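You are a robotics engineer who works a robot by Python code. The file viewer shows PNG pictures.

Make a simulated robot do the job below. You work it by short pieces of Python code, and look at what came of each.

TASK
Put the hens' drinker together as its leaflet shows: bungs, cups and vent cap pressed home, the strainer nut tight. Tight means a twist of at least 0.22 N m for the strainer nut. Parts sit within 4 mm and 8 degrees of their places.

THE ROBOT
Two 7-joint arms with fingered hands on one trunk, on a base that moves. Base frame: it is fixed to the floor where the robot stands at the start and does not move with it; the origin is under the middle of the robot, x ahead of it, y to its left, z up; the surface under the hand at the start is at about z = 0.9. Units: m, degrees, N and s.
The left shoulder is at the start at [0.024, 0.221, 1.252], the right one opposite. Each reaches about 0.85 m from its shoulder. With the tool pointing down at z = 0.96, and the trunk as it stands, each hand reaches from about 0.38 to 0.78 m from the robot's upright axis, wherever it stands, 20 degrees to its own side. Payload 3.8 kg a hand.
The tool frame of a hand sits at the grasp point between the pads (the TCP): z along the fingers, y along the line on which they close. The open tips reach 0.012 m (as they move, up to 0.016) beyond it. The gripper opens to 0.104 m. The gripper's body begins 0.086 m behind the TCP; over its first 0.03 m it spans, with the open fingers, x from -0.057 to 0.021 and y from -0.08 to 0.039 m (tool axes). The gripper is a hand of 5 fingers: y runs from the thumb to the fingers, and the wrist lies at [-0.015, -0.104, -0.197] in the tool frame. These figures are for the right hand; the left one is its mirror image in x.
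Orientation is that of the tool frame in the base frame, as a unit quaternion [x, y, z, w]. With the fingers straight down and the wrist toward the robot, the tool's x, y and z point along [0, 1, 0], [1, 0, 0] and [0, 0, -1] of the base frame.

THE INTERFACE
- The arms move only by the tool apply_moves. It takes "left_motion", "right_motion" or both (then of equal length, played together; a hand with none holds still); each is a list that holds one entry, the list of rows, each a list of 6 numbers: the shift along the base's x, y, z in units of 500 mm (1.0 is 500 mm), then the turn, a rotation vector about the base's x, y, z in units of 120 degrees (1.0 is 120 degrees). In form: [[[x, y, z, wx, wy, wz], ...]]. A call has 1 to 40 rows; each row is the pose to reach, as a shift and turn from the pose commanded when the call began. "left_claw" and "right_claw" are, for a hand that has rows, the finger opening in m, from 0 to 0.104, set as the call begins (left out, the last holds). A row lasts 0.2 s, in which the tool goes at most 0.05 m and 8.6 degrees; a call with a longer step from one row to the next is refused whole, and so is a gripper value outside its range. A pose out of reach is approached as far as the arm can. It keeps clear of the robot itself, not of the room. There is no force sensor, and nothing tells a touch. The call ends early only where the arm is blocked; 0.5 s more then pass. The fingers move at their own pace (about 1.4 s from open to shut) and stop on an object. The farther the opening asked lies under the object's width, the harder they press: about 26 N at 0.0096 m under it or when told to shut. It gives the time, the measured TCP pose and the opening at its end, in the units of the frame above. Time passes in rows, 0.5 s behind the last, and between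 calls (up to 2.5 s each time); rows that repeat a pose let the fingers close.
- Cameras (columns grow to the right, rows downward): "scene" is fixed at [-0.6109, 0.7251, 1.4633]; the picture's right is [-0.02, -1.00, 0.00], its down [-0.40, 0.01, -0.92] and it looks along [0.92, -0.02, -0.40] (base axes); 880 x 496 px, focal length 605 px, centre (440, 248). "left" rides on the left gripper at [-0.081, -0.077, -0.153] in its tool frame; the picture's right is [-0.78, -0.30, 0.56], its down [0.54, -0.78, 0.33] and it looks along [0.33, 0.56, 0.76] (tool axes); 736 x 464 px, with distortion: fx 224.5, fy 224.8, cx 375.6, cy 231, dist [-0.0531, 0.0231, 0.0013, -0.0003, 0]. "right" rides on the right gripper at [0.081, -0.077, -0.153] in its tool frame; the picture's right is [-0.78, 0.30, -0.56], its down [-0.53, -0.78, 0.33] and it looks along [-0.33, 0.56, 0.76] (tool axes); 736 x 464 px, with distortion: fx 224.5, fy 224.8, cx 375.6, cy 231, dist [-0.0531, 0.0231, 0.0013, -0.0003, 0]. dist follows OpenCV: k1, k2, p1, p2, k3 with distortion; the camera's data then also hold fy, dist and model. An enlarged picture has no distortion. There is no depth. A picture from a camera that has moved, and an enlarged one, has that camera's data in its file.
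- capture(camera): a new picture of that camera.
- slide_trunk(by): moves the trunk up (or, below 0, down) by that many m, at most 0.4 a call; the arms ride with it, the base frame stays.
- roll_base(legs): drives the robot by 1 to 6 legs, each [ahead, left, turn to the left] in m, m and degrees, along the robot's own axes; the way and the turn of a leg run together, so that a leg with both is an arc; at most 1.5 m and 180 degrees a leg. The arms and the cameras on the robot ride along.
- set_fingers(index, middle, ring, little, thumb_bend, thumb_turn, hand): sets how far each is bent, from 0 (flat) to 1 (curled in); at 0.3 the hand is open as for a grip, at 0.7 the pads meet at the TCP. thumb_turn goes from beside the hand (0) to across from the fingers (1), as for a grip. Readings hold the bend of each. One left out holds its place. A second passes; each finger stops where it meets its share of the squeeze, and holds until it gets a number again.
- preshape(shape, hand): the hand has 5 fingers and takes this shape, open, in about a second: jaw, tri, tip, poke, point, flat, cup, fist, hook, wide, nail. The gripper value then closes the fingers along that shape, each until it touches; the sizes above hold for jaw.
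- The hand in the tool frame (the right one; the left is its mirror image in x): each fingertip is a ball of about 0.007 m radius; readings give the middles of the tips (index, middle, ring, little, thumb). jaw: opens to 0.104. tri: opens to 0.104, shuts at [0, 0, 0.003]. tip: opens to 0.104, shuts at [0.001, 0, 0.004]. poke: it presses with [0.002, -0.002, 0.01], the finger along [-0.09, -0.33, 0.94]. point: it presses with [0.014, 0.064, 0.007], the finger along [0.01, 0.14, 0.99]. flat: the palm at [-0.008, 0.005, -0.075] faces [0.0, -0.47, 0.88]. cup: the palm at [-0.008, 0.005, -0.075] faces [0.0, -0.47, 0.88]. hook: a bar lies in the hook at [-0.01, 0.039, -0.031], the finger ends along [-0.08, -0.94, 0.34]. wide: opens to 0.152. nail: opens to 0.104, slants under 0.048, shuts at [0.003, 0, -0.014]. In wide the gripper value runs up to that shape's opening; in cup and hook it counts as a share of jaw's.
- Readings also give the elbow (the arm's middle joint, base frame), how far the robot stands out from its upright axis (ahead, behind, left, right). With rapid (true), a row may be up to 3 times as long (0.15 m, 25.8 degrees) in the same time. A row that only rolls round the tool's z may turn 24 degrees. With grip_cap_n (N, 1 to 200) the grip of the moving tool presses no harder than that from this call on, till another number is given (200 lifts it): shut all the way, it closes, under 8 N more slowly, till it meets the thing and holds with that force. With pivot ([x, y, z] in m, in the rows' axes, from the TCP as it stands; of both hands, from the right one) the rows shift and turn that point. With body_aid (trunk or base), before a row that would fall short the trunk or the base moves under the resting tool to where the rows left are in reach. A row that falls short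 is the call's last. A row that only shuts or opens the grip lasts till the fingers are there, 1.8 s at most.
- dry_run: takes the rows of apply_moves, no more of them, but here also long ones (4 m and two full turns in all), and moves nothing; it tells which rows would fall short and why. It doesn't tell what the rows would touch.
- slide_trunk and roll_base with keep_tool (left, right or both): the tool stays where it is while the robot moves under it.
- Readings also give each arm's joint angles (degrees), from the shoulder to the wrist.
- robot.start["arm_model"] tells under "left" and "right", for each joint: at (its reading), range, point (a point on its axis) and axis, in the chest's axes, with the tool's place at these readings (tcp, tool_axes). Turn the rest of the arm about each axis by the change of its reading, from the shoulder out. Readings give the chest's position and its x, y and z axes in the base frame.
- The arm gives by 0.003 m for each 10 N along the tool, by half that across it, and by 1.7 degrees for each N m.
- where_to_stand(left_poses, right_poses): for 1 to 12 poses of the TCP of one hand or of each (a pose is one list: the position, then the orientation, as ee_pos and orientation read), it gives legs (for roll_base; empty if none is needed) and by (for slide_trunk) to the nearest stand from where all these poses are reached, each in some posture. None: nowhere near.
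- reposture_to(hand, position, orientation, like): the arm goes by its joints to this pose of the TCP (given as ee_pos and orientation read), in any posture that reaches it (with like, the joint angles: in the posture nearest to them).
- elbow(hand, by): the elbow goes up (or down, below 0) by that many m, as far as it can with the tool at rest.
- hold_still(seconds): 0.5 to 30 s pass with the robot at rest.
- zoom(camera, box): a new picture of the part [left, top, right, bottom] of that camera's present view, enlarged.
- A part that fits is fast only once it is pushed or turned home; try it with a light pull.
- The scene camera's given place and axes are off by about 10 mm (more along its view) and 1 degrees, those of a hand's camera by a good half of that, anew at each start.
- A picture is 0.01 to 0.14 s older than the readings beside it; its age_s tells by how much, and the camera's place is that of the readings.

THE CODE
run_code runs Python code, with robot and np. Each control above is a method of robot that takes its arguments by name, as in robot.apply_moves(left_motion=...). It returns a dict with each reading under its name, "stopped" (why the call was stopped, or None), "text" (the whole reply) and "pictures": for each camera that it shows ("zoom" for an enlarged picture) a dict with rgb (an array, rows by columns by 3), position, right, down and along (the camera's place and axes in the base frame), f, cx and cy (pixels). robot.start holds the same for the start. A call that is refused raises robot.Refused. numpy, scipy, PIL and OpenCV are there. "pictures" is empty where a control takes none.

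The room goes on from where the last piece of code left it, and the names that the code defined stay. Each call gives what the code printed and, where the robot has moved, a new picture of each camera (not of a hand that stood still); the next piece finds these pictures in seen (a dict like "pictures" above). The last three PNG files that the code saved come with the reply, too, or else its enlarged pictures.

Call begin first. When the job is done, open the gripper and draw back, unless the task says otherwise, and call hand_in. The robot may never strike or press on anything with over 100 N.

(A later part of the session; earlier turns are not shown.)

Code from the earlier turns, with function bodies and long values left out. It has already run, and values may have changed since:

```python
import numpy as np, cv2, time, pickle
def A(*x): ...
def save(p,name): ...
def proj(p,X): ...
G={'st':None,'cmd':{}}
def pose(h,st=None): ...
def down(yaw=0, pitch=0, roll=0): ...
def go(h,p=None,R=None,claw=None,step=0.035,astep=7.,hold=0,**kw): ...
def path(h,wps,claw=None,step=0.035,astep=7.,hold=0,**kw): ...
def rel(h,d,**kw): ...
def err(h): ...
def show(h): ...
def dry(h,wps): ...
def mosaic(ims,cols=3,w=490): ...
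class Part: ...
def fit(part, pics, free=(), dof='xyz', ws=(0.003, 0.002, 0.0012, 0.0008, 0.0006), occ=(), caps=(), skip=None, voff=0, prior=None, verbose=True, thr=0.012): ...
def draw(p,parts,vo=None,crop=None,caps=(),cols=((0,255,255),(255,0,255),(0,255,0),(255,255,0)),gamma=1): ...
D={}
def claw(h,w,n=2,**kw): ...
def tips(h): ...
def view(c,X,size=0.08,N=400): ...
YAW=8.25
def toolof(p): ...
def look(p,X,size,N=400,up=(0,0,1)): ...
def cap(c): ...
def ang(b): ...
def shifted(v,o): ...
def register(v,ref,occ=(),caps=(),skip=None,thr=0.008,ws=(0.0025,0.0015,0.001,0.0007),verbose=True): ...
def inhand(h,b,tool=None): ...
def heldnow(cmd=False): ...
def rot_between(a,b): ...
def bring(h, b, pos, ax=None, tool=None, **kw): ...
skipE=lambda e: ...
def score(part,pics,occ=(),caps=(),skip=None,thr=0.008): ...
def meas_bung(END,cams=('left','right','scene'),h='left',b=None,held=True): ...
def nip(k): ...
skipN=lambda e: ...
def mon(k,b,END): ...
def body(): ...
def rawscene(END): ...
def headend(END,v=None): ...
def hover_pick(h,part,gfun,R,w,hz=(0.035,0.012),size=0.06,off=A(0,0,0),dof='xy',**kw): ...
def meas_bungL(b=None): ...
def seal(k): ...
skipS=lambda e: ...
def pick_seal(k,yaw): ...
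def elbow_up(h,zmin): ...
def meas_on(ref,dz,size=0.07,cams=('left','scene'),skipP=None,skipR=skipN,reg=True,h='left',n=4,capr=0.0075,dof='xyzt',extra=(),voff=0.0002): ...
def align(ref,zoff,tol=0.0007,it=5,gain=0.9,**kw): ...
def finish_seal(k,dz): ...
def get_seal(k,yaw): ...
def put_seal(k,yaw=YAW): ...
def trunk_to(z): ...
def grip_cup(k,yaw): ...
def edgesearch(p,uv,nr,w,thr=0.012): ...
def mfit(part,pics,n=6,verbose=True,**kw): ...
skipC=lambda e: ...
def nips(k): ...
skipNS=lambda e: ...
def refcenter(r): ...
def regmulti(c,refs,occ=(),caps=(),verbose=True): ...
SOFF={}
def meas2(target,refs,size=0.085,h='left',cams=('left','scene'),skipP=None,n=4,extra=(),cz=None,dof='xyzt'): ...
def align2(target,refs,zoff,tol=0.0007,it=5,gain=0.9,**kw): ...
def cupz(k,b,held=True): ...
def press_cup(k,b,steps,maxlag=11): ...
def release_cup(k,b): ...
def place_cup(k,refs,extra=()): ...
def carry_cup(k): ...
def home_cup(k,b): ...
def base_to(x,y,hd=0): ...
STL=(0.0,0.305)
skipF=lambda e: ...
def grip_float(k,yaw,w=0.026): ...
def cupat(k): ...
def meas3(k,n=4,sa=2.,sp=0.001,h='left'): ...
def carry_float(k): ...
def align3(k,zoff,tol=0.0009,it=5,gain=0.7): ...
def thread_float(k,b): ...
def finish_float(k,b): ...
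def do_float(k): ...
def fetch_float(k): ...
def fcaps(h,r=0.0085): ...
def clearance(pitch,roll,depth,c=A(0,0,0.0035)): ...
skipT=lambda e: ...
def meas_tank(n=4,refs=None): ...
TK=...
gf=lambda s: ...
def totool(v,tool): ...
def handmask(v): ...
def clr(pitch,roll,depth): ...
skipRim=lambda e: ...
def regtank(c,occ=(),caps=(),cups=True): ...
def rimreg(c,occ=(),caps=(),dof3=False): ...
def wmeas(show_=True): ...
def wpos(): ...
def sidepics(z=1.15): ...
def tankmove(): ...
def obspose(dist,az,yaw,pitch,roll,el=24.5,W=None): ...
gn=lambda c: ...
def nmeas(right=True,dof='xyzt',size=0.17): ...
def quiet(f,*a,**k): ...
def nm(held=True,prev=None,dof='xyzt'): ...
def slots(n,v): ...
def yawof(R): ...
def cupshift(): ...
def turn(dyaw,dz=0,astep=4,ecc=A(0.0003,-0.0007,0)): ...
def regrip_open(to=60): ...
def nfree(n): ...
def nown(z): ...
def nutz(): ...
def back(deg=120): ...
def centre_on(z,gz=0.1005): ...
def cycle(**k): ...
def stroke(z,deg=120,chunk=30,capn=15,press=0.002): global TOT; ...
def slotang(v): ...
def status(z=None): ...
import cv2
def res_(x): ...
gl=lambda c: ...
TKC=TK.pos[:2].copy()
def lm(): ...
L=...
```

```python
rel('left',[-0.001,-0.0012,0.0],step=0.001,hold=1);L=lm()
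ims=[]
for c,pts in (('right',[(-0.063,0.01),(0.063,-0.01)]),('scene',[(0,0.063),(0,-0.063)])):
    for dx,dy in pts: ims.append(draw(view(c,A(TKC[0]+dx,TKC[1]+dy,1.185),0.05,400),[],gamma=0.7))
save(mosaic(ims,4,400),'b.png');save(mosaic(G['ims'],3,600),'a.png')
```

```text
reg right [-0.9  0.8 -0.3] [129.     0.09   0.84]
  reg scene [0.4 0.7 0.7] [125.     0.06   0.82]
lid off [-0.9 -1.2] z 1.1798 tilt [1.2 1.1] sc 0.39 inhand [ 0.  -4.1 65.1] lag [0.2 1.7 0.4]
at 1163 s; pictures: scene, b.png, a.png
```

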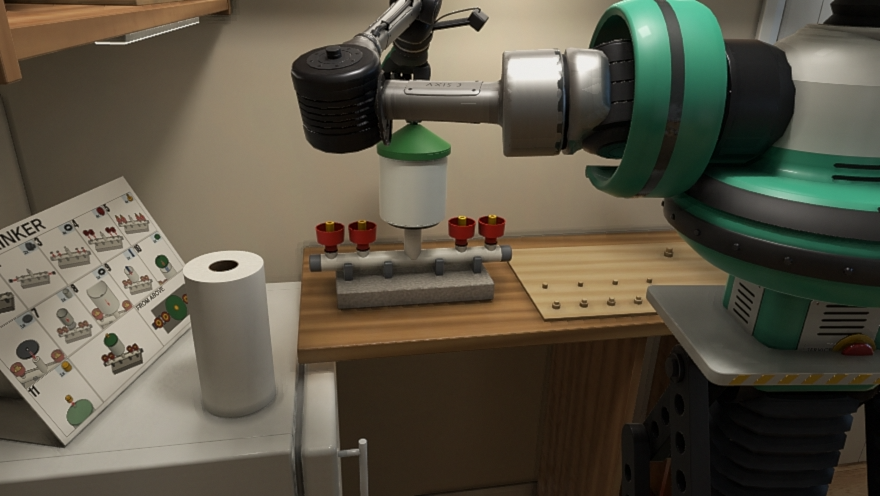

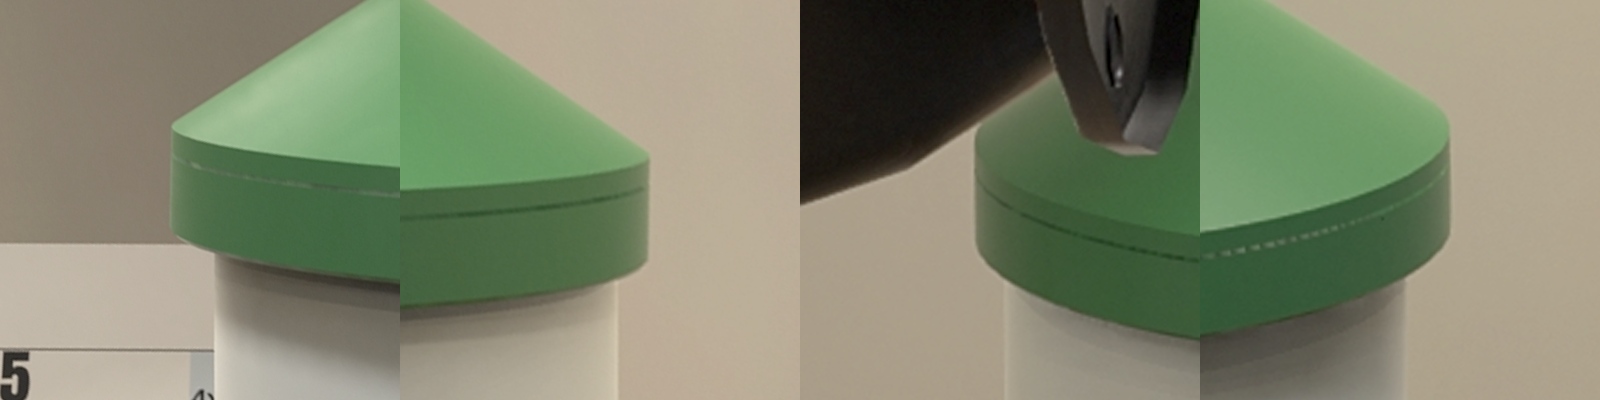

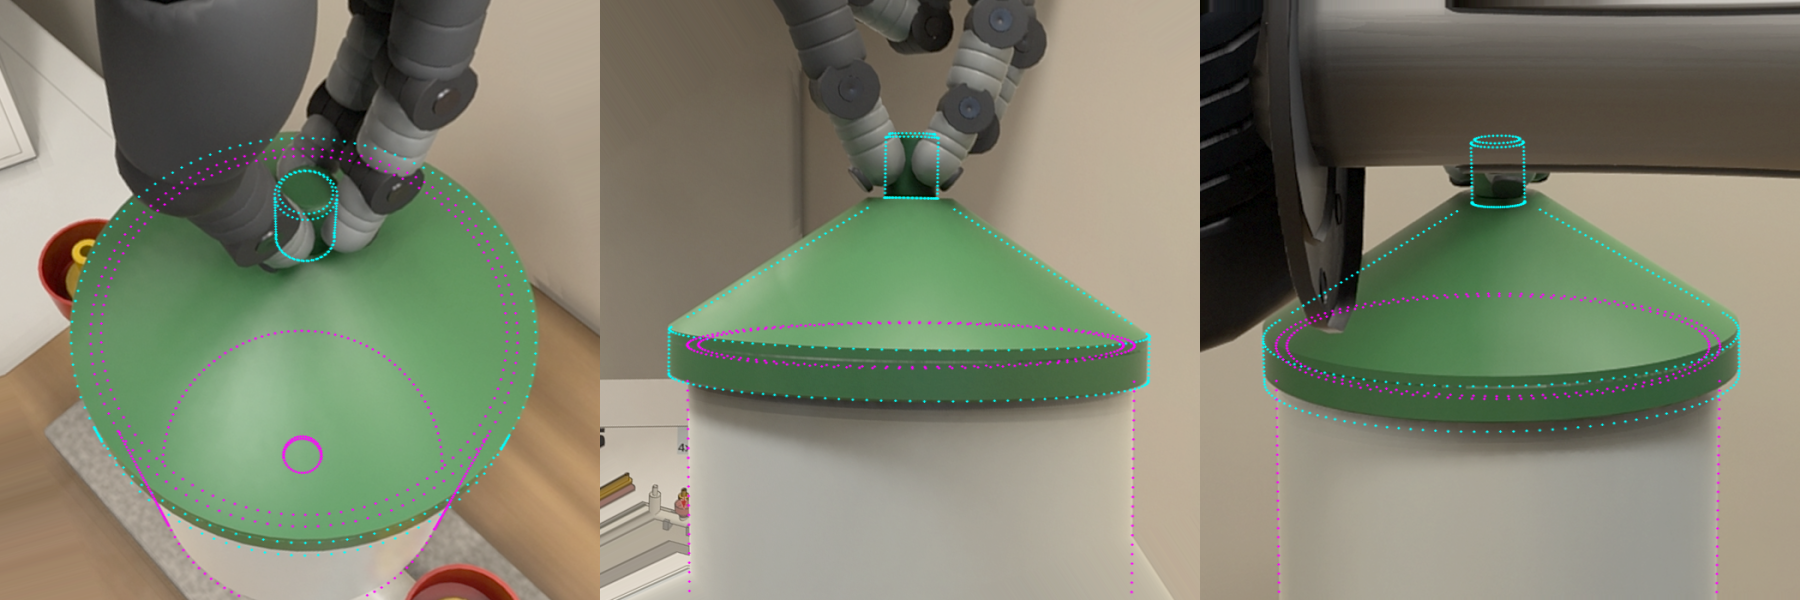

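```python
for i in range(4):
    rel('left',[0,0,-0.002],step=0.001,hold=1);L=quiet(lm)
    print('off',((L.pos[:2]-TKC)*1000).round(1),'z %.4f'%L.pos[2],'tilt',np.degrees(L.ax[:2]).round(1),'inhand',(G['held'][2]*1000).round(1),'lag',err('left')[0].round(1),'TCP %.4f'%pose('left')[0][2])
    if err('left')[0][2]>3.3: break
def edges():
    ims=[]
    for c,pts in (('right',[(-0.063,0.01),(0.063,-0.01)]),('scene',[(0,0.063),(0,-0.063)])):
        for dx,dy in pts: ims.append(draw(view(c,A(TKC[0]+dx,TKC[1]+dy,1.185),0.05,400),[],gamma=0.7))
    return mosaic(ims,4,400)
save(edges(),'b.png');save(mosaic(G['ims'],3,600),'a.png')
```

```text
off [-0.6 -1.7] z 1.1792 tilt [1.3 1.2] inhand [-0.7 -3.  65.4] lag [-0.7  1.7  2.1] TCP 1.2447
off [-0.4 -2. ] z 1.1776 tilt [0.7 1. ] inhand [-0.  -3.3 64.3] lag [-0.2  1.   1.4] TCP 1.2420
off [ 0.1 -1.1] z 1.1792 tilt [-0.1  0. ] inhand [ 2.  -2.  63.7] lag [-0.8 -0.3  4.3] TCP 1.2429
at 1166 s; pictures: scene, left, b.png, a.png
```

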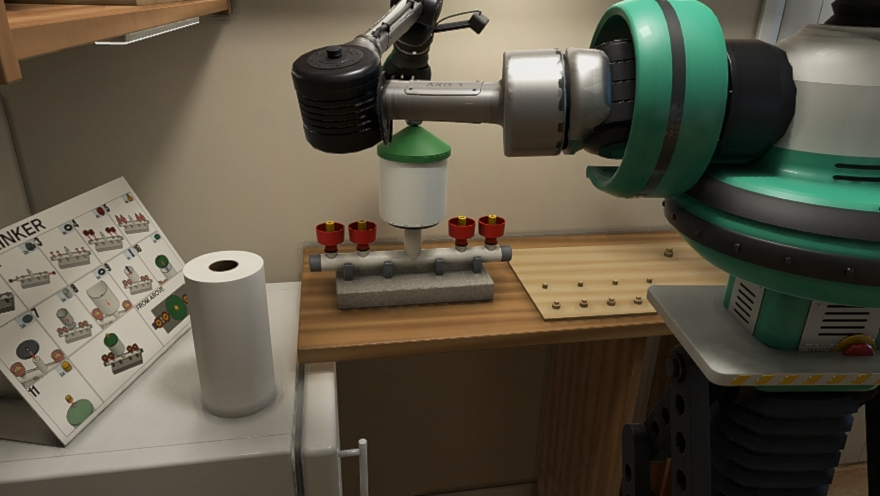

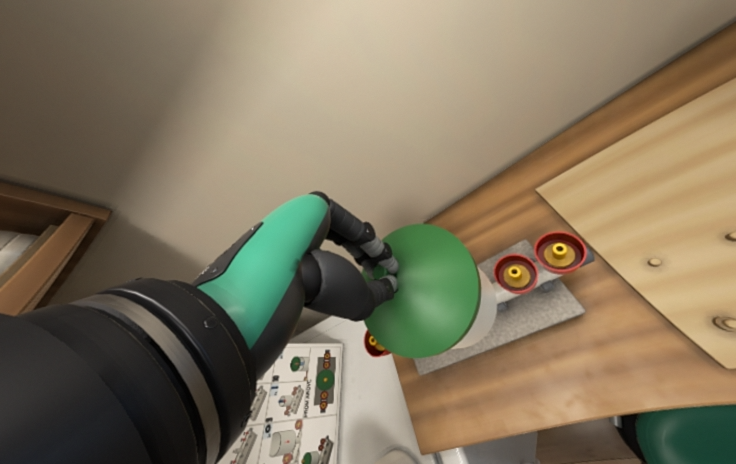

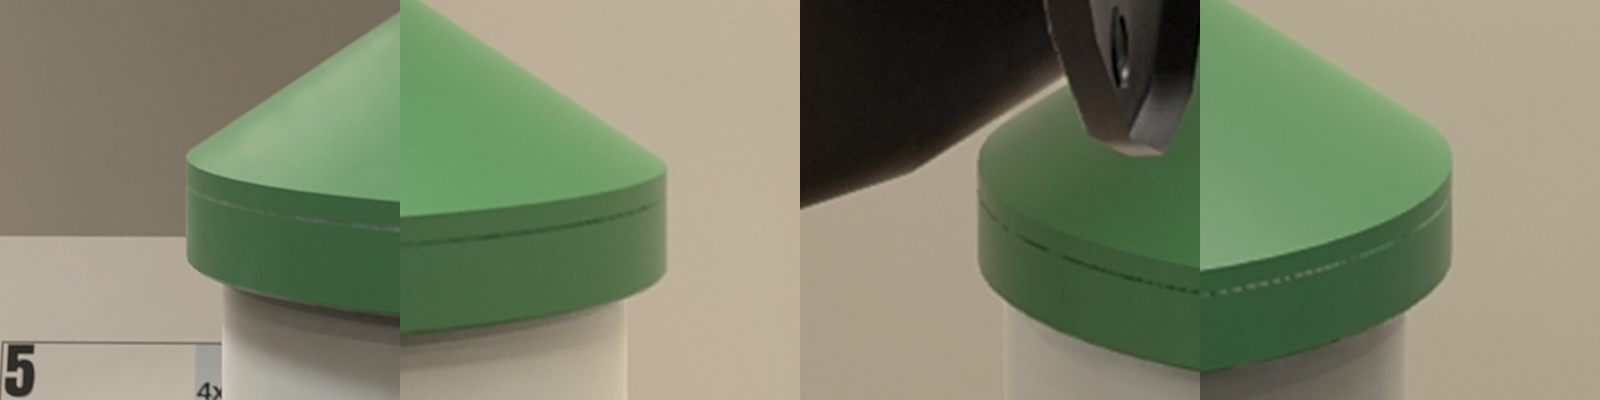

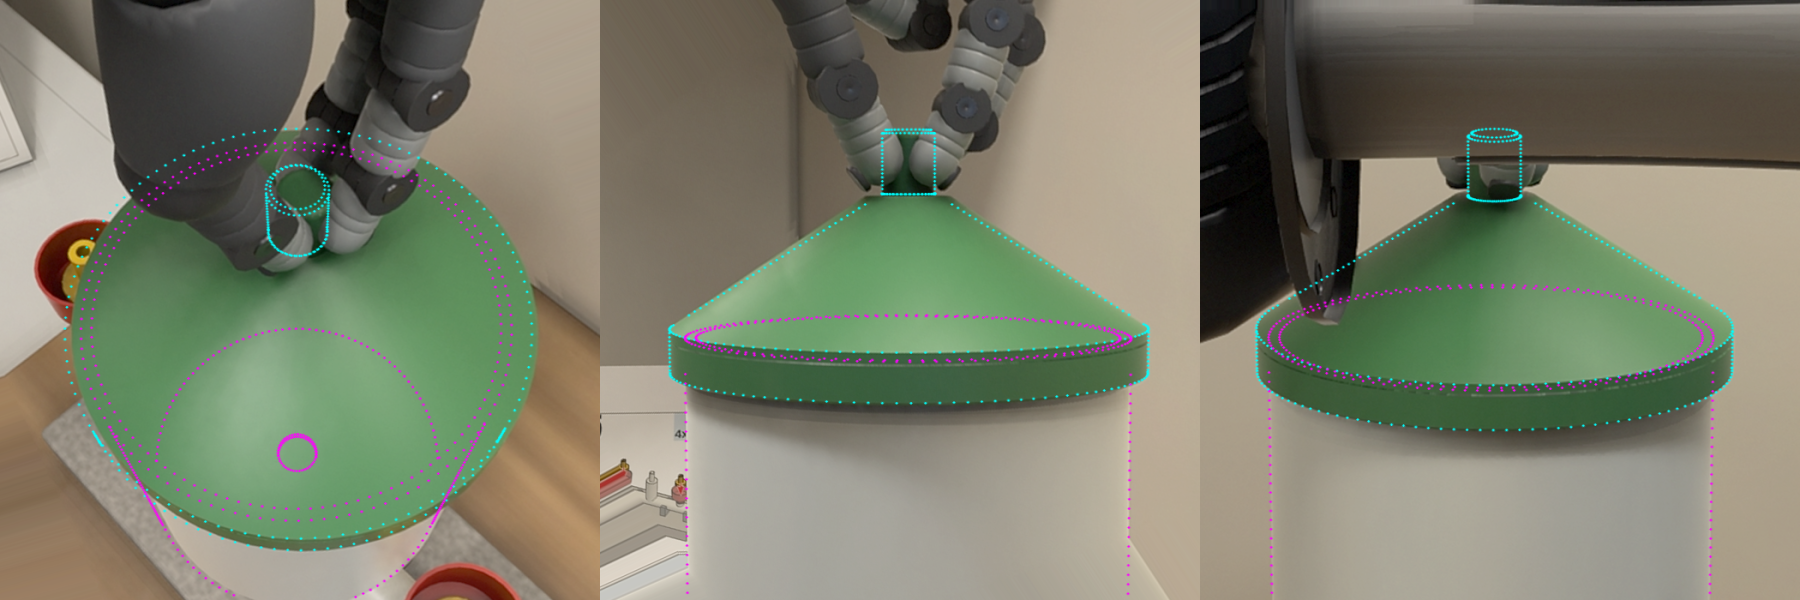

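```python
def ls():
    L=quiet(lm)
    print('off',((L.pos[:2]-TKC)*1000).round(1),'z %.4f'%L.pos[2],'tilt',np.degrees(L.ax[:2]).round(1),'inhand',(G['held'][2]*1000).round(1),'lag',err('left')[0].round(1),'TCP %.4f'%pose('left')[0][2]);return L
rel('left',[0,0,0.0025],hold=1);L=ls()
rel('left',[0,0.0012,0],hold=1);L=ls()
rel('left',[0,0,-0.005],step=0.0015,hold=2);L=ls()
e1=edges()
rel('left',[0,0,0.003],hold=1)
claw('left',0.028,4);rel('left',[0,0,0.05],step=0.01,hold=1)
G['held']=None
def lidcheck(L):
    vs=[]
    for c in ('right','scene'):
        cap(c);v=view(c,TK.pos+A(0,0,0.07),0.2,750)
        if v is None: continue
        q=fit(TK,[v],dof='',voff=0.0015,occ=[L],skip=skipT,thr=0.008,verbose=False)
        vs.append(shifted(view(c,L.pos+A(0,0,0.025),0.17,700),q.vo[0]))
    L=mfit(L,vs,n=6,dof='xyzt',voff=0.0002,verbose=False)
    print('lid off',((L.pos[:2]-TKC)*1000).round(1),'z %.4f'%L.pos[2],'tilt',np.degrees(L.ax[:2]).round(1),'sc %.2f'%L.score)
    G['ims']=[draw(v,[L],gamma=0.7) for v in vs];return L
L=lidcheck(L)
save(edges(),'b.png');save(mosaic(G['ims'],2,600),'a.png')
```

```text
off [-0.1 -0.8] z 1.1798 tilt [0.3 0.7] inhand [-0.2 -2.  63.3] lag [-0.9  2.1  2.1] TCP 1.2432
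off [ 0.4 -1. ] z 1.1778 tilt [0.5 1.2] inhand [-0.2 -3.3 63.6] lag [0.8 0.9 0.4] TCP 1.2415
off [0.3 0.5] z 1.1788 tilt [0.  0.3] inhand [ 0.9 -1.6 62.8] lag [-1.2  1.   5.5] TCP 1.2416
lid off [-0.5  1.4] z 1.1789 tilt [0.1 0.3] sc 0.51
at 1173 s; pictures: scene, left, b.png, a.png
```

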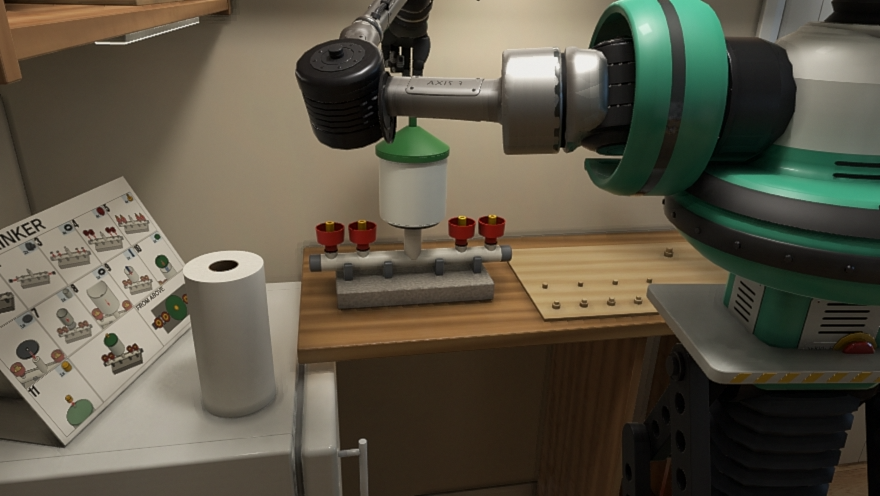

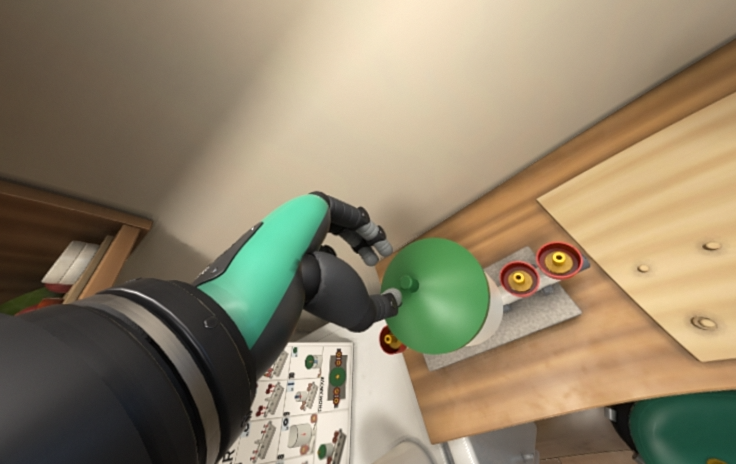

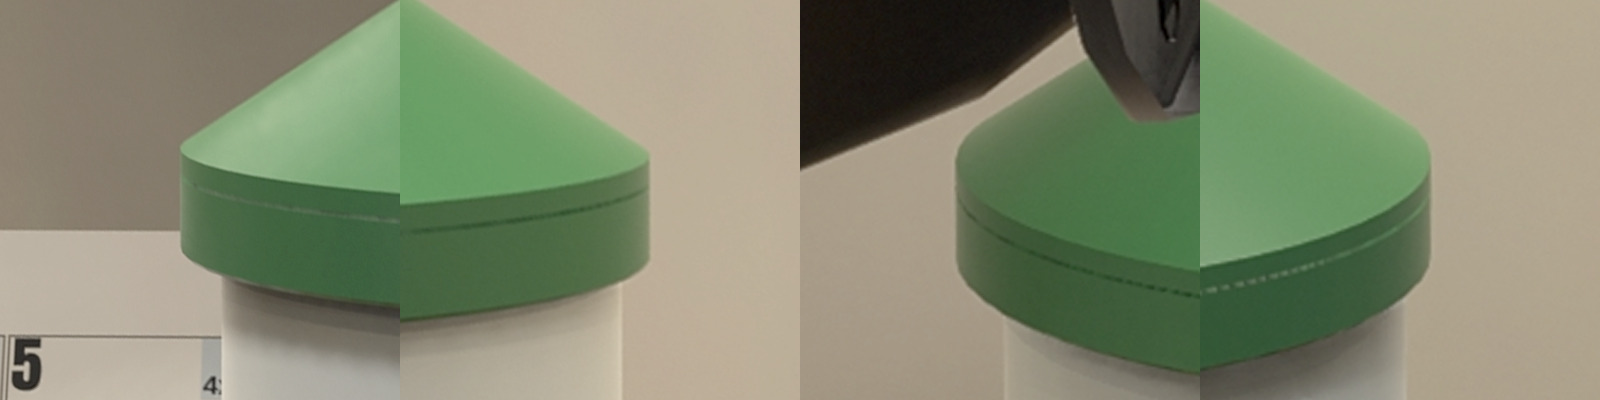

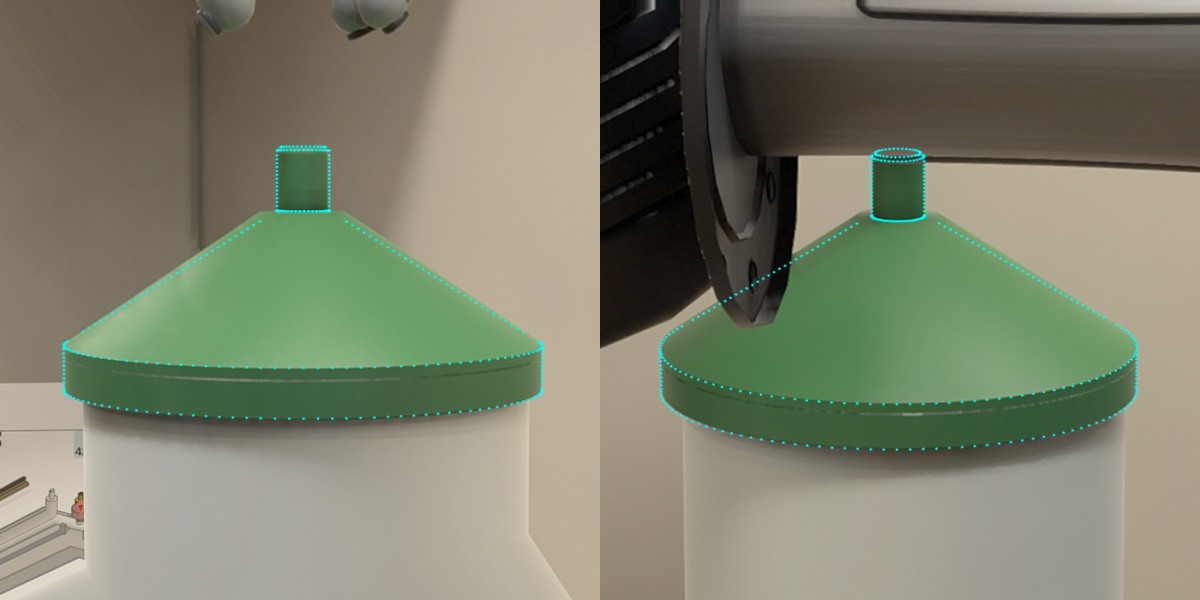

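```python
LIDT=L
path('right',[(A(0.50,0.15,1.25),down(40,70)),(A(0.46,-0.12,1.22),down(20,70))],step=0.03,astep=6)
path('left',[(A(0.48,0.60,1.29),down(0)),(A(0.48,0.50,1.22),down(0))],step=0.03,hold=1)
base_to(0.0,-0.04)
trunk_to(1.30);show('left');show('right')
CAP=Part('cap',D['cap'],A(0.4515,0.0294,0.9075));RC=down(-10)
print(dry('left',[(CAP.pos+A(0,0,0.12),RC),(CAP.pos+A(0,0,0.012),RC)]))
path('left',[(CAP.pos+A(0,0,0.15),RC),(CAP.pos+A(0,0,0.075),RC)],claw=0.05,step=0.025,hold=1);show('left')
cap('left');v=view('left',CAP.pos+A(0,0,0.012),0.07,600)
CAP=mfit(CAP,[v],n=8,sa=4,dof='xy',caps=fcaps('left'))
v2=shifted(view('scene',CAP.pos+A(0,0,0.012),0.08,600),SOFF['cur'])
save(mosaic([draw(v,CAP,gamma=0.7),draw(v,[],gamma=0.7),draw(v2,CAP)],3,600),'a.png')
```

```text
base [0.001, -0.0444, 0.0]
left pos [0.4829 0.1582 1.1623] err mm [0. 0. 0.] deg [0. 0. 0.] w 0.0306 elb [0.1918, 0.3856, 1.1944] q [54.1, 49.3, -35.4, 118.5, 49.9, -97.0, 44.4]
right pos [ 0.4601 -0.4637  1.1606] err mm [0. 0. 0.] deg [0. 0. 0.] w 0.1037 elb [-0.0682, -0.5065, 1.1491] q [-37.0, 51.4, 33.3, 108.9, 7.3, 29.4, 54.9]
every row is in reach
left fingertips at the last pose, as now bent (base frame): [[0.471, 0.015, 0.916], [0.474, 0.033, 0.916], [0.449, 0.054, 0.976], [0.45, 0.065, 0.982], [0.43, 0.032, 0.917]]
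left pos [0.4534 0.0266 0.9832] err mm [ 1.9 -2.8  0.7] deg [0.1 0.1 0.3] w 0.0495 elb [0.1844, 0.3313, 1.1171] q [40.1, 37.2, -55.6, 117.0, 25.2, -81.4, 51.3]
cap pos [0.4515 0.0308 0.9075] ax [0. 0. 1.] tilt 0.0 score 0.83
at 1188 s; pictures: scene, right, left, a.png
```

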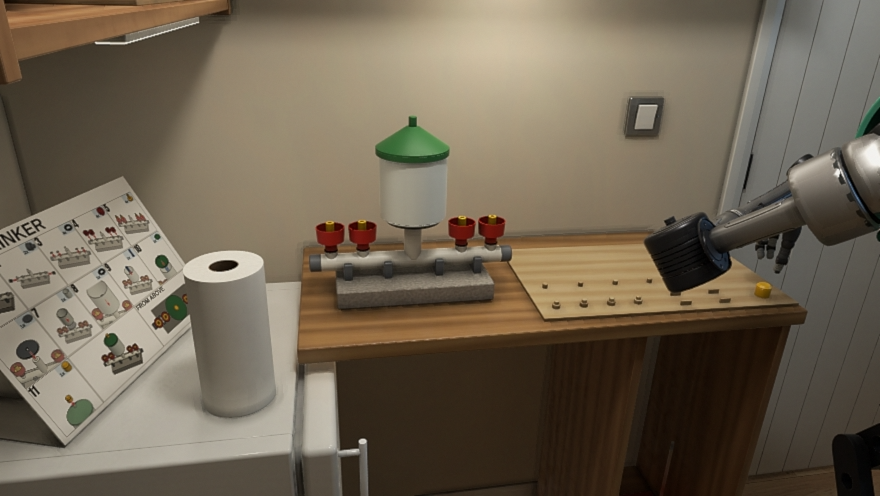

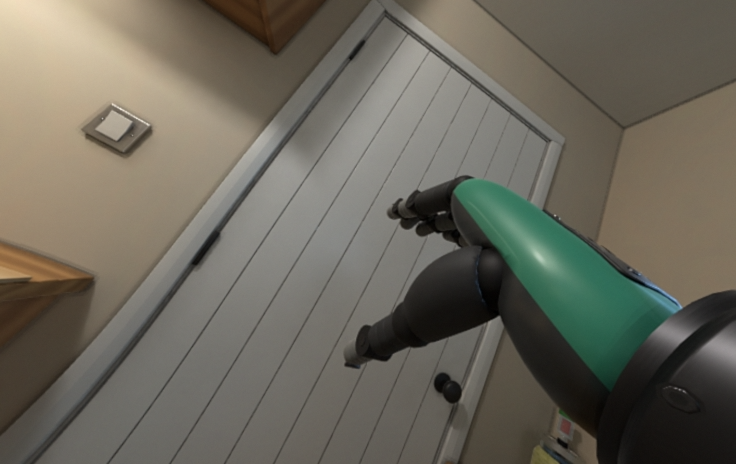

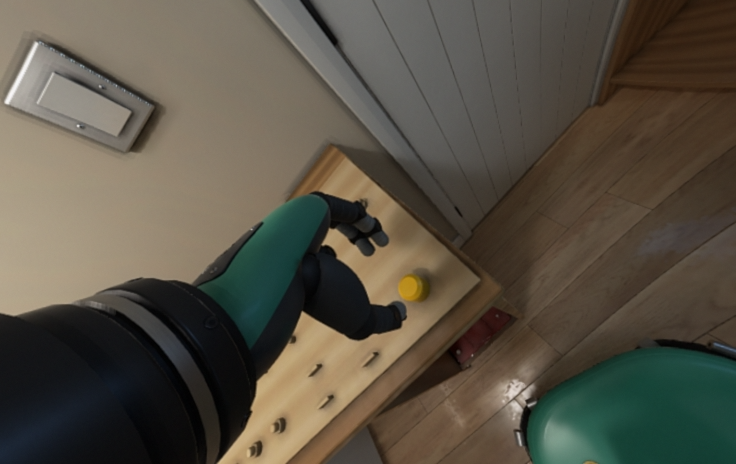

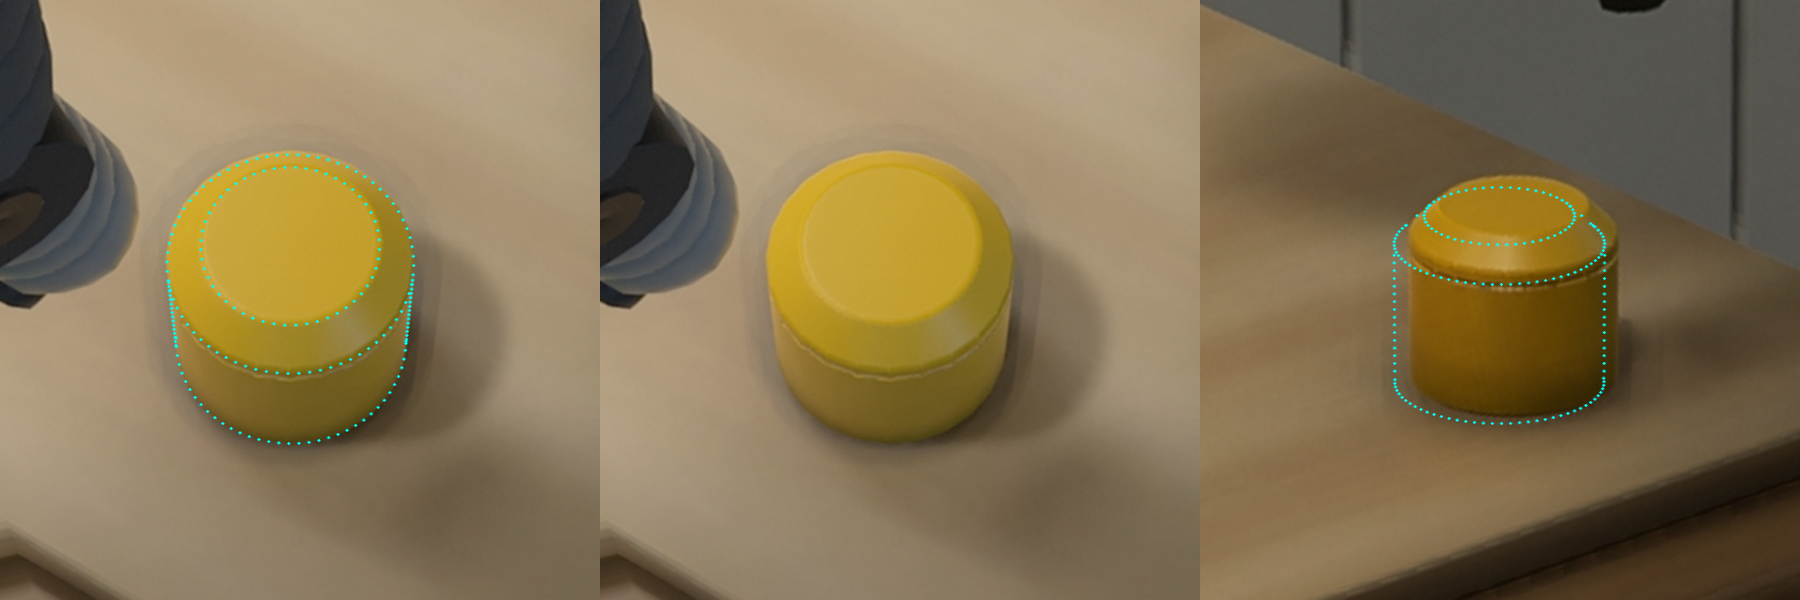

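```python
gc=lambda c:c.pos+A(0,0,0.0135+0.0035)-RC.apply([0,0.0,0])
CAP,d,im=hover_pick('left',CAP,gc,RC,0.042,hz=(0.035,0.015),size=0.06,off=A(0,0,0.012))
if np.linalg.norm(d)>0.0012: rel('left',d,hold=1)
claw('left',0.0,7,grip_cap_n=14);print(tips('left')[[0,1,4]].ravel()*1000,err('left'));show('left')
cap('left');v=view('left',CAP.pos+A(0,0,0.012),0.06,600)
C2=mfit(CAP,[v],n=6,dof='xyt',caps=fcaps('left',0.007));inhand('left',C2,v['tool'])
rel('left',[0,0,0.03],step=0.006,hold=1);show('left')
cap('left');b=heldnow();v3=view('left',b.pos+A(0,0,0.012),0.06,600)
C3=mfit(b,[v3],n=6,dof='xyzt',prior=0.001,caps=fcaps('left',0.007));inhand('left',C3,v3['tool']);print(G['held'][2]*1000,G['held'][3])
cap('scene');v4=shifted(view('scene',b.pos+A(0,0,0.0),0.1,600),SOFF['cur'])
save(mosaic([im[-1],draw(v3,C3,gamma=0.7),draw(v4,[])],3,600),'a.png')
```

```text
cap pos [0.4508 0.0295 0.9075] ax [0. 0. 1.] tilt 0.0 score 0.80
cap pos [0.4506 0.0301 0.9075] ax [0. 0. 1.] tilt 0.0 score 0.81
cap pos [0.4504 0.0302 0.9075] ax [0. 0. 1.] tilt 0.0 score 0.79
left over [0.6 0.8 0.8] err [-1.1 -1.2  0.3]
[ -9.4  15.3   3.8   8.5  14.2   3.9  -0.1 -18.8   2.6] (array([-0.6503, -2.2487,  0.2603]), array([0.0878, 0.0737, 0.3448]))
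left pos [0.4505 0.0299 0.9248] err mm [-0.7 -2.2  0.3] deg [0.1 0.1 0.3] w 0.0177 elb [0.163, 0.3346, 1.1001] q [34.9, 37.5, -58.1, 112.5, 19.5, -73.5, 52.2]
cap pos [0.4496 0.0298 0.9075] ax [0.037 0.003 0.999] tilt 2.1 score 0.70
left pos [0.4502 0.0313 0.9573] err mm [-1.  -0.8  2.8] deg [0.1 0.1 0.3] w 0.0174 elb [0.1739, 0.3379, 1.1099] q [37.9, 38.2, -57.3, 115.5, 22.8, -77.5, 52.1]
cap pos [0.4498 0.0296 0.9407] ax [ 0.015 -0.007  1.   ] tilt 0.9 score 0.81
[-0.4635 -1.599  16.5142] [-0.0014  0.0137 -0.9999]
at 1196 s; pictures: scene, left, a.png
```

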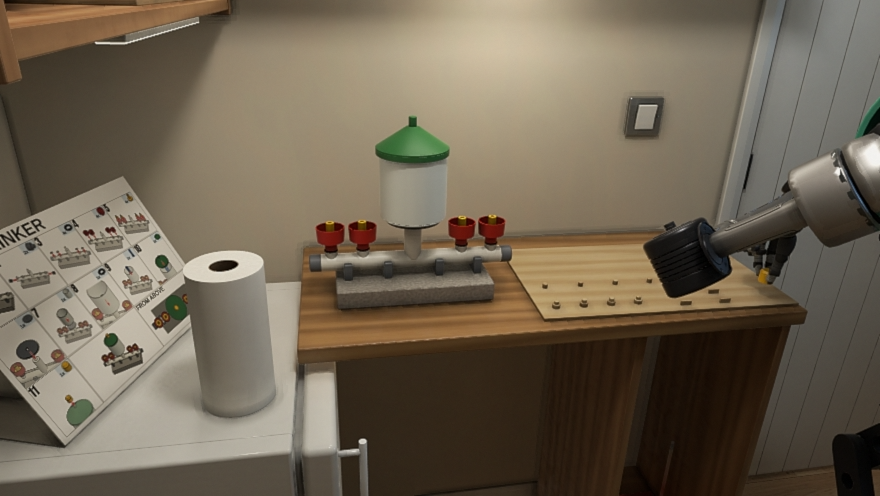

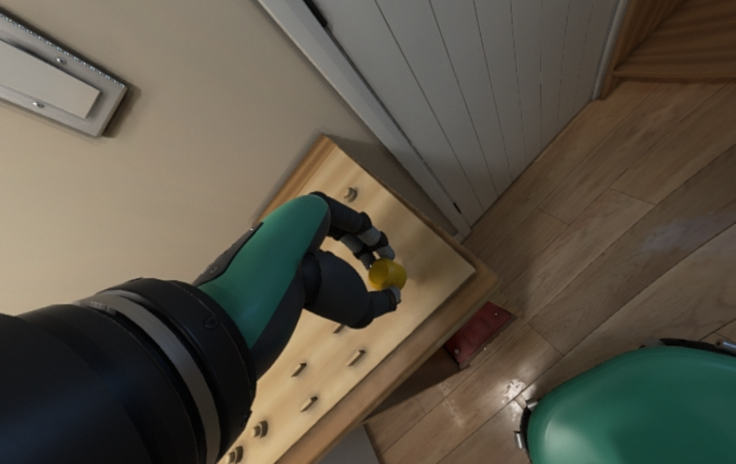

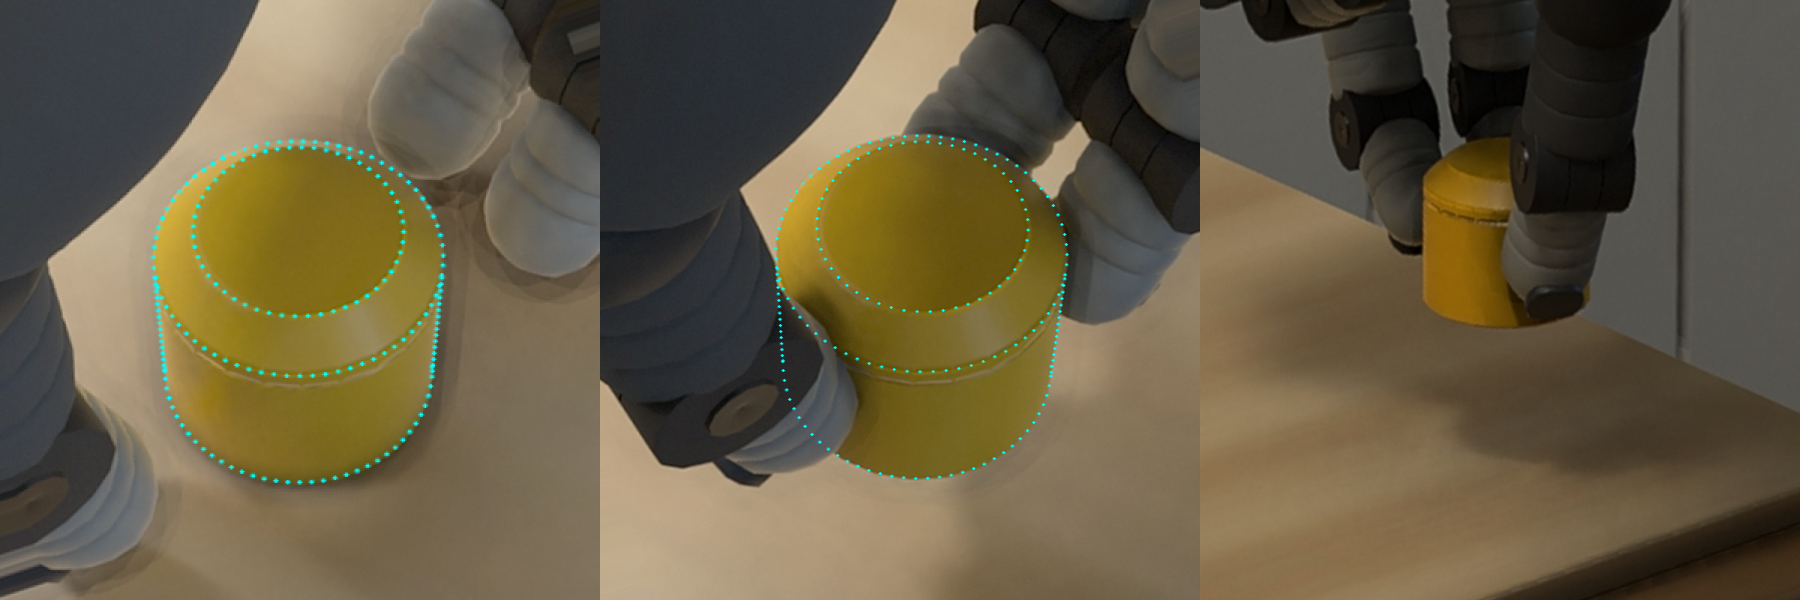

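```python
path('left',[(A(0.47,0.08,1.08),RC),(A(0.49,0.16,1.20),down(0))],step=0.022,astep=3,hold=1)
trunk_to(1.36)
base_to(*STL[:2]);show('left')
path('left',[(A(0.48,0.58,1.29),down(YAW)),(A(LIDT.pos[0],LIDT.pos[1],1.285),down(YAW))],step=0.018,astep=3,hold=1)
elbow_up('left',1.40);show('left')
path('right',[(A(0.48,0.15,1.26),down(35,70)),(A(0.50,0.38,1.31),down(62,78))],step=0.03,astep=6,hold=1)
for c in ('left','right','scene'): cap(c)
X=LIDT.pos+A(0,0,0.07)
save(mosaic([draw(view(c,X,0.1,600),[LIDT,heldnow()],gamma=0.7) for c in ('left','right','scene')],3,600),'a.png')
```

```text
base [-0.0005, 0.3041, -0.1]
left pos [0.4896 0.5061 1.2622] err mm [0. 0. 0.] deg [0. 0. 0.] w 0.0173 elb [0.2102, 0.7014, 1.2479] q [54.8, 40.8, -29.0, 113.9, 45.7, -105.1, 38.4]
left pos [0.481  0.7308 1.2834] err mm [0. 0. 0.] deg [0. 0. 0.] w 0.0171 elb [0.0704, 0.8039, 1.3934] q [126.7, 82.2, -110.2, 101.7, 80.8, -72.1, 28.4]
at 1214 s; pictures: scene, right, left, a.png
```

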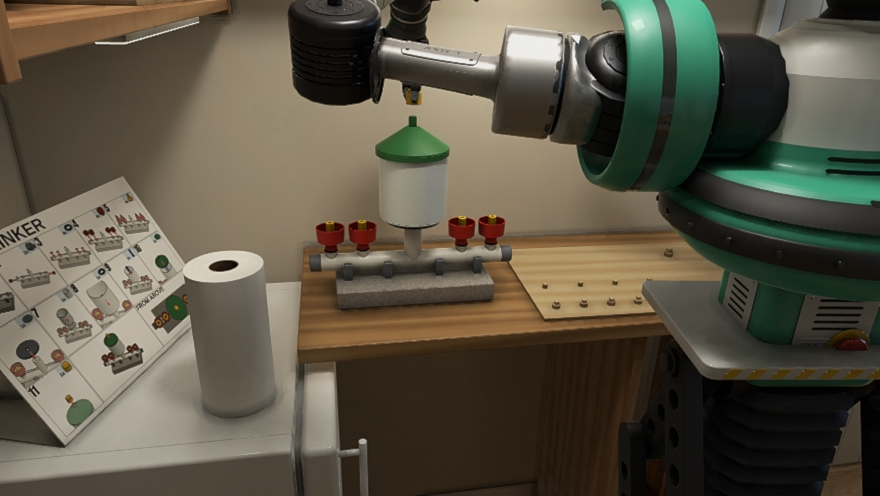

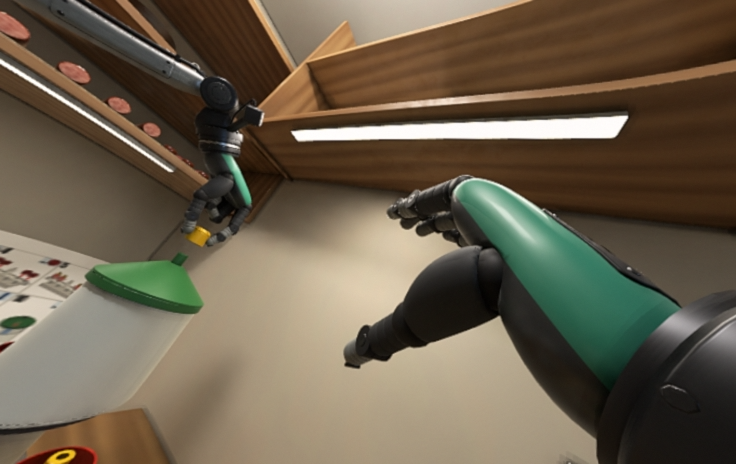

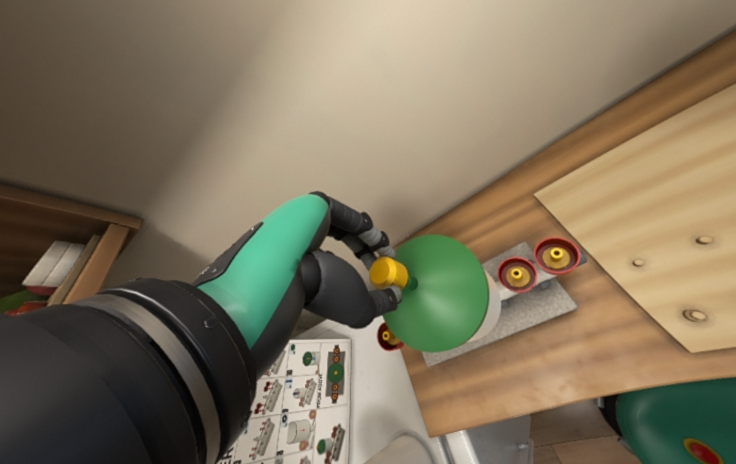

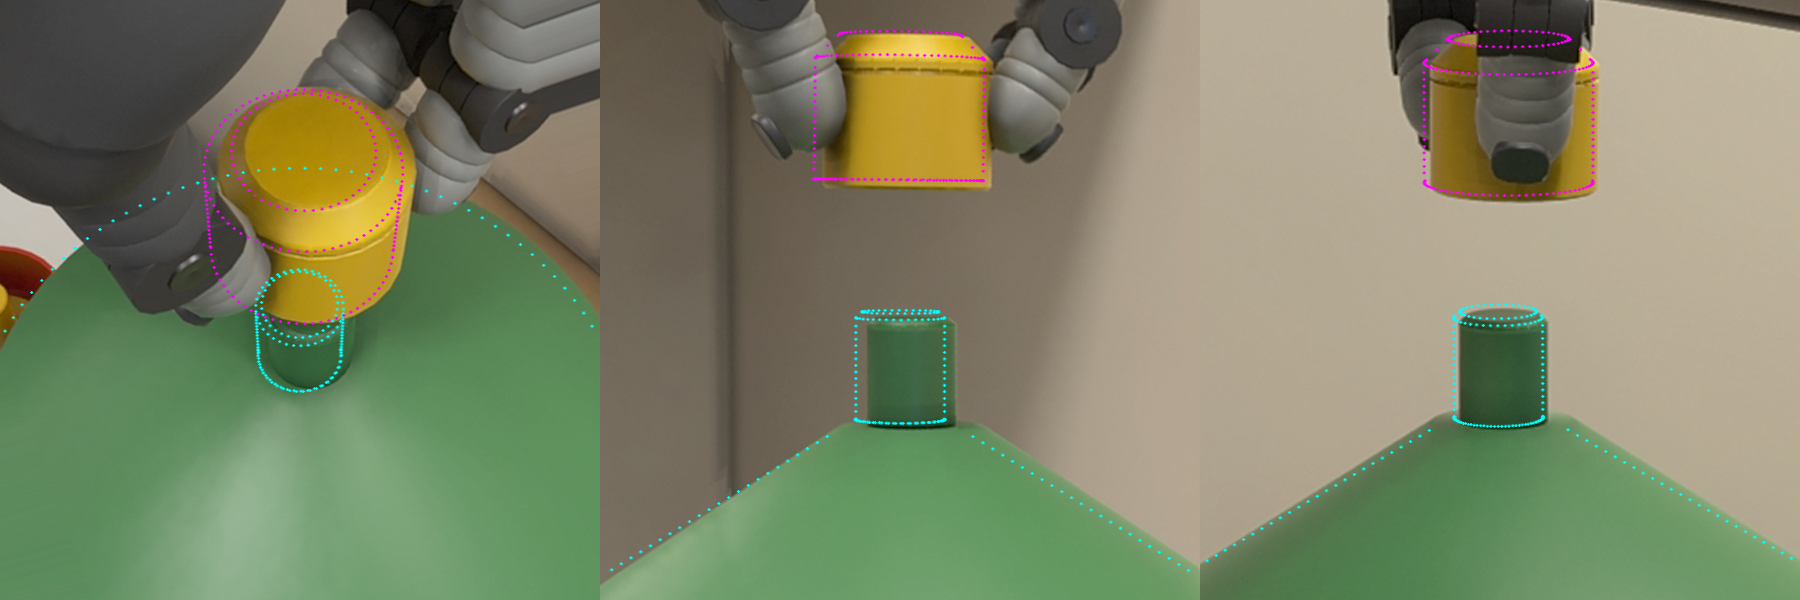

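```python
def capmeas(verbose=True):
    rows=[];rhs=[];zs=[];ims=[]
    for c in ('right','scene'):
        cap(c);X=LIDT.pos+A(0,0,0.066);v=view(c,X,0.08,640);im=v['rgb'].astype(float);mmpp=80/640
        r,g,b=im[...,0],im[...,1],im[...,2]
        ye=(r>1.9*b+8)&(g>1.4*b+5)&(r>g);gr=(g>1.2*r+3)&(g>b)
        ye=cv2.morphologyEx(ye.astype(np.uint8),cv2.MORPH_OPEN,np.ones((3,3)))>0
        cols=np.where(ye.sum(0)>12)[0];l,rr=cols.min(),cols.max()
        bot=np.array([np.where(ye[:,k])[0].max() for k in range(l+6,rr-5)]);yb=np.median(np.r_[bot[:6],bot[-6:]]);ybl,ybr=np.median(bot[:8]),np.median(bot[-8:])
        band=ye[int(yb)-16:int(yb)-5];cc=np.where(band.mean(0)>0.5)[0];xc=(cc.min()+cc.max())/2;wc=(cc.max()-cc.min()+1)*mmpp
        # knob just above the shoulder, or the cone lower down when the knob is covered
        u,rs=proj(v,LIDT.pos+A(0,0,0.050))[:2];out=[]
        for dzmm in (-9,-12,-15):
            rw=int(rs-dzmm/mmpp);k=np.where(gr[rw-1:rw+2].mean(0)>0.5)[0]
            if len(k) and k.min()>2 and k.max()<637: out.append(((k.min()+k.max())/2,(k.max()-k.min()+1)*mmpp,rw))
        xk=np.mean([o_[0] for o_ in out])
        kk=np.where(gr[int(rs-6/mmpp):int(rs-3/mmpp)].mean(0)>0.5)[0];xk2=(kk.min()+kk.max())/2 if len(kk)>80 and bot.max()<rs-7/mmpp else None
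        xr=xk2 if xk2 is not None else xk
        rows.append(v['right'][:2]);rhs.append((xc-xr)*mmpp)
        zs.append(((out[0][2]-yb)*mmpp,out[0][1]))
        if verbose: print('  ',c,'dx %.2f (cone %.2f) capw %.1f tilt %.1f'%((xc-xr)*mmpp,(xc-xk)*mmpp,wc,np.degrees(np.arctan2(ybr-ybl,rr-l-19))),'bottom over ref row %.2f conew %.1f'%zs[-1])
        ims.append(draw(v,[],gamma=0.8))
    d=np.linalg.solve(np.array(rows),np.array(rhs));G['ims']=ims
    # height over the shoulder, using the cone width to place the reference row
    h=zs[0][0]-(zs[0][1]/2-12.0)*(37.5/55.5)
    print('cap off',d.round(2),'gap to shoulder %.1f'%h,'lag',err('left')[0].round(1),'TCP z %.4f'%pose('left')[0][2])
    return d/1000,h/1000
d,h=capmeas()
rel('left',[-d[0],-d[1],0.0215-h],step=0.004,hold=1);d,h=capmeas()
for i in range(4):
    if np.hypot(*d)<0.0005: break
    rel('left',[-d[0]*0.8,-d[1]*0.8,np.clip(0.021-h,-0.001,0.001)],step=0.002,hold=1);d,h=capmeas(False)
save(mosaic(G['ims'],2,600),'a.png')
```

```text
right dx -0.56 (cone -0.71) capw 28.2 tilt -12.8 bottom over ref row 51.06 conew 47.9
   scene dx 1.62 (cone 1.33) capw 27.8 tilt 1.1 bottom over ref row 46.62 conew 50.0
cap off [-1.03 -1.63] gap to shoulder 43.0 lag [ 1.1 -1.1  2. ] TCP z 1.2854
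   right dx -0.81 (cone -0.81) capw 27.9 tilt 2.6 bottom over ref row 27.12 conew 51.0
   scene dx 0.50 (cone -0.88) capw 27.6 tilt 0.1 bottom over ref row 25.12 conew 48.2
cap off [-0.98 -0.51] gap to shoulder 18.0 lag [-0.8 -0.9  0.8] TCP z 1.2627
cap off [-0.99 -0.32] gap to shoulder 18.7 lag [-1.9 -1.2  0.4] TCP z 1.2633
cap off [-0.42  0.12] gap to shoulder 19.9 lag [-0.  -2.2  2.8] TCP z 1.2667
at 1216 s; pictures: scene, left, a.png
```

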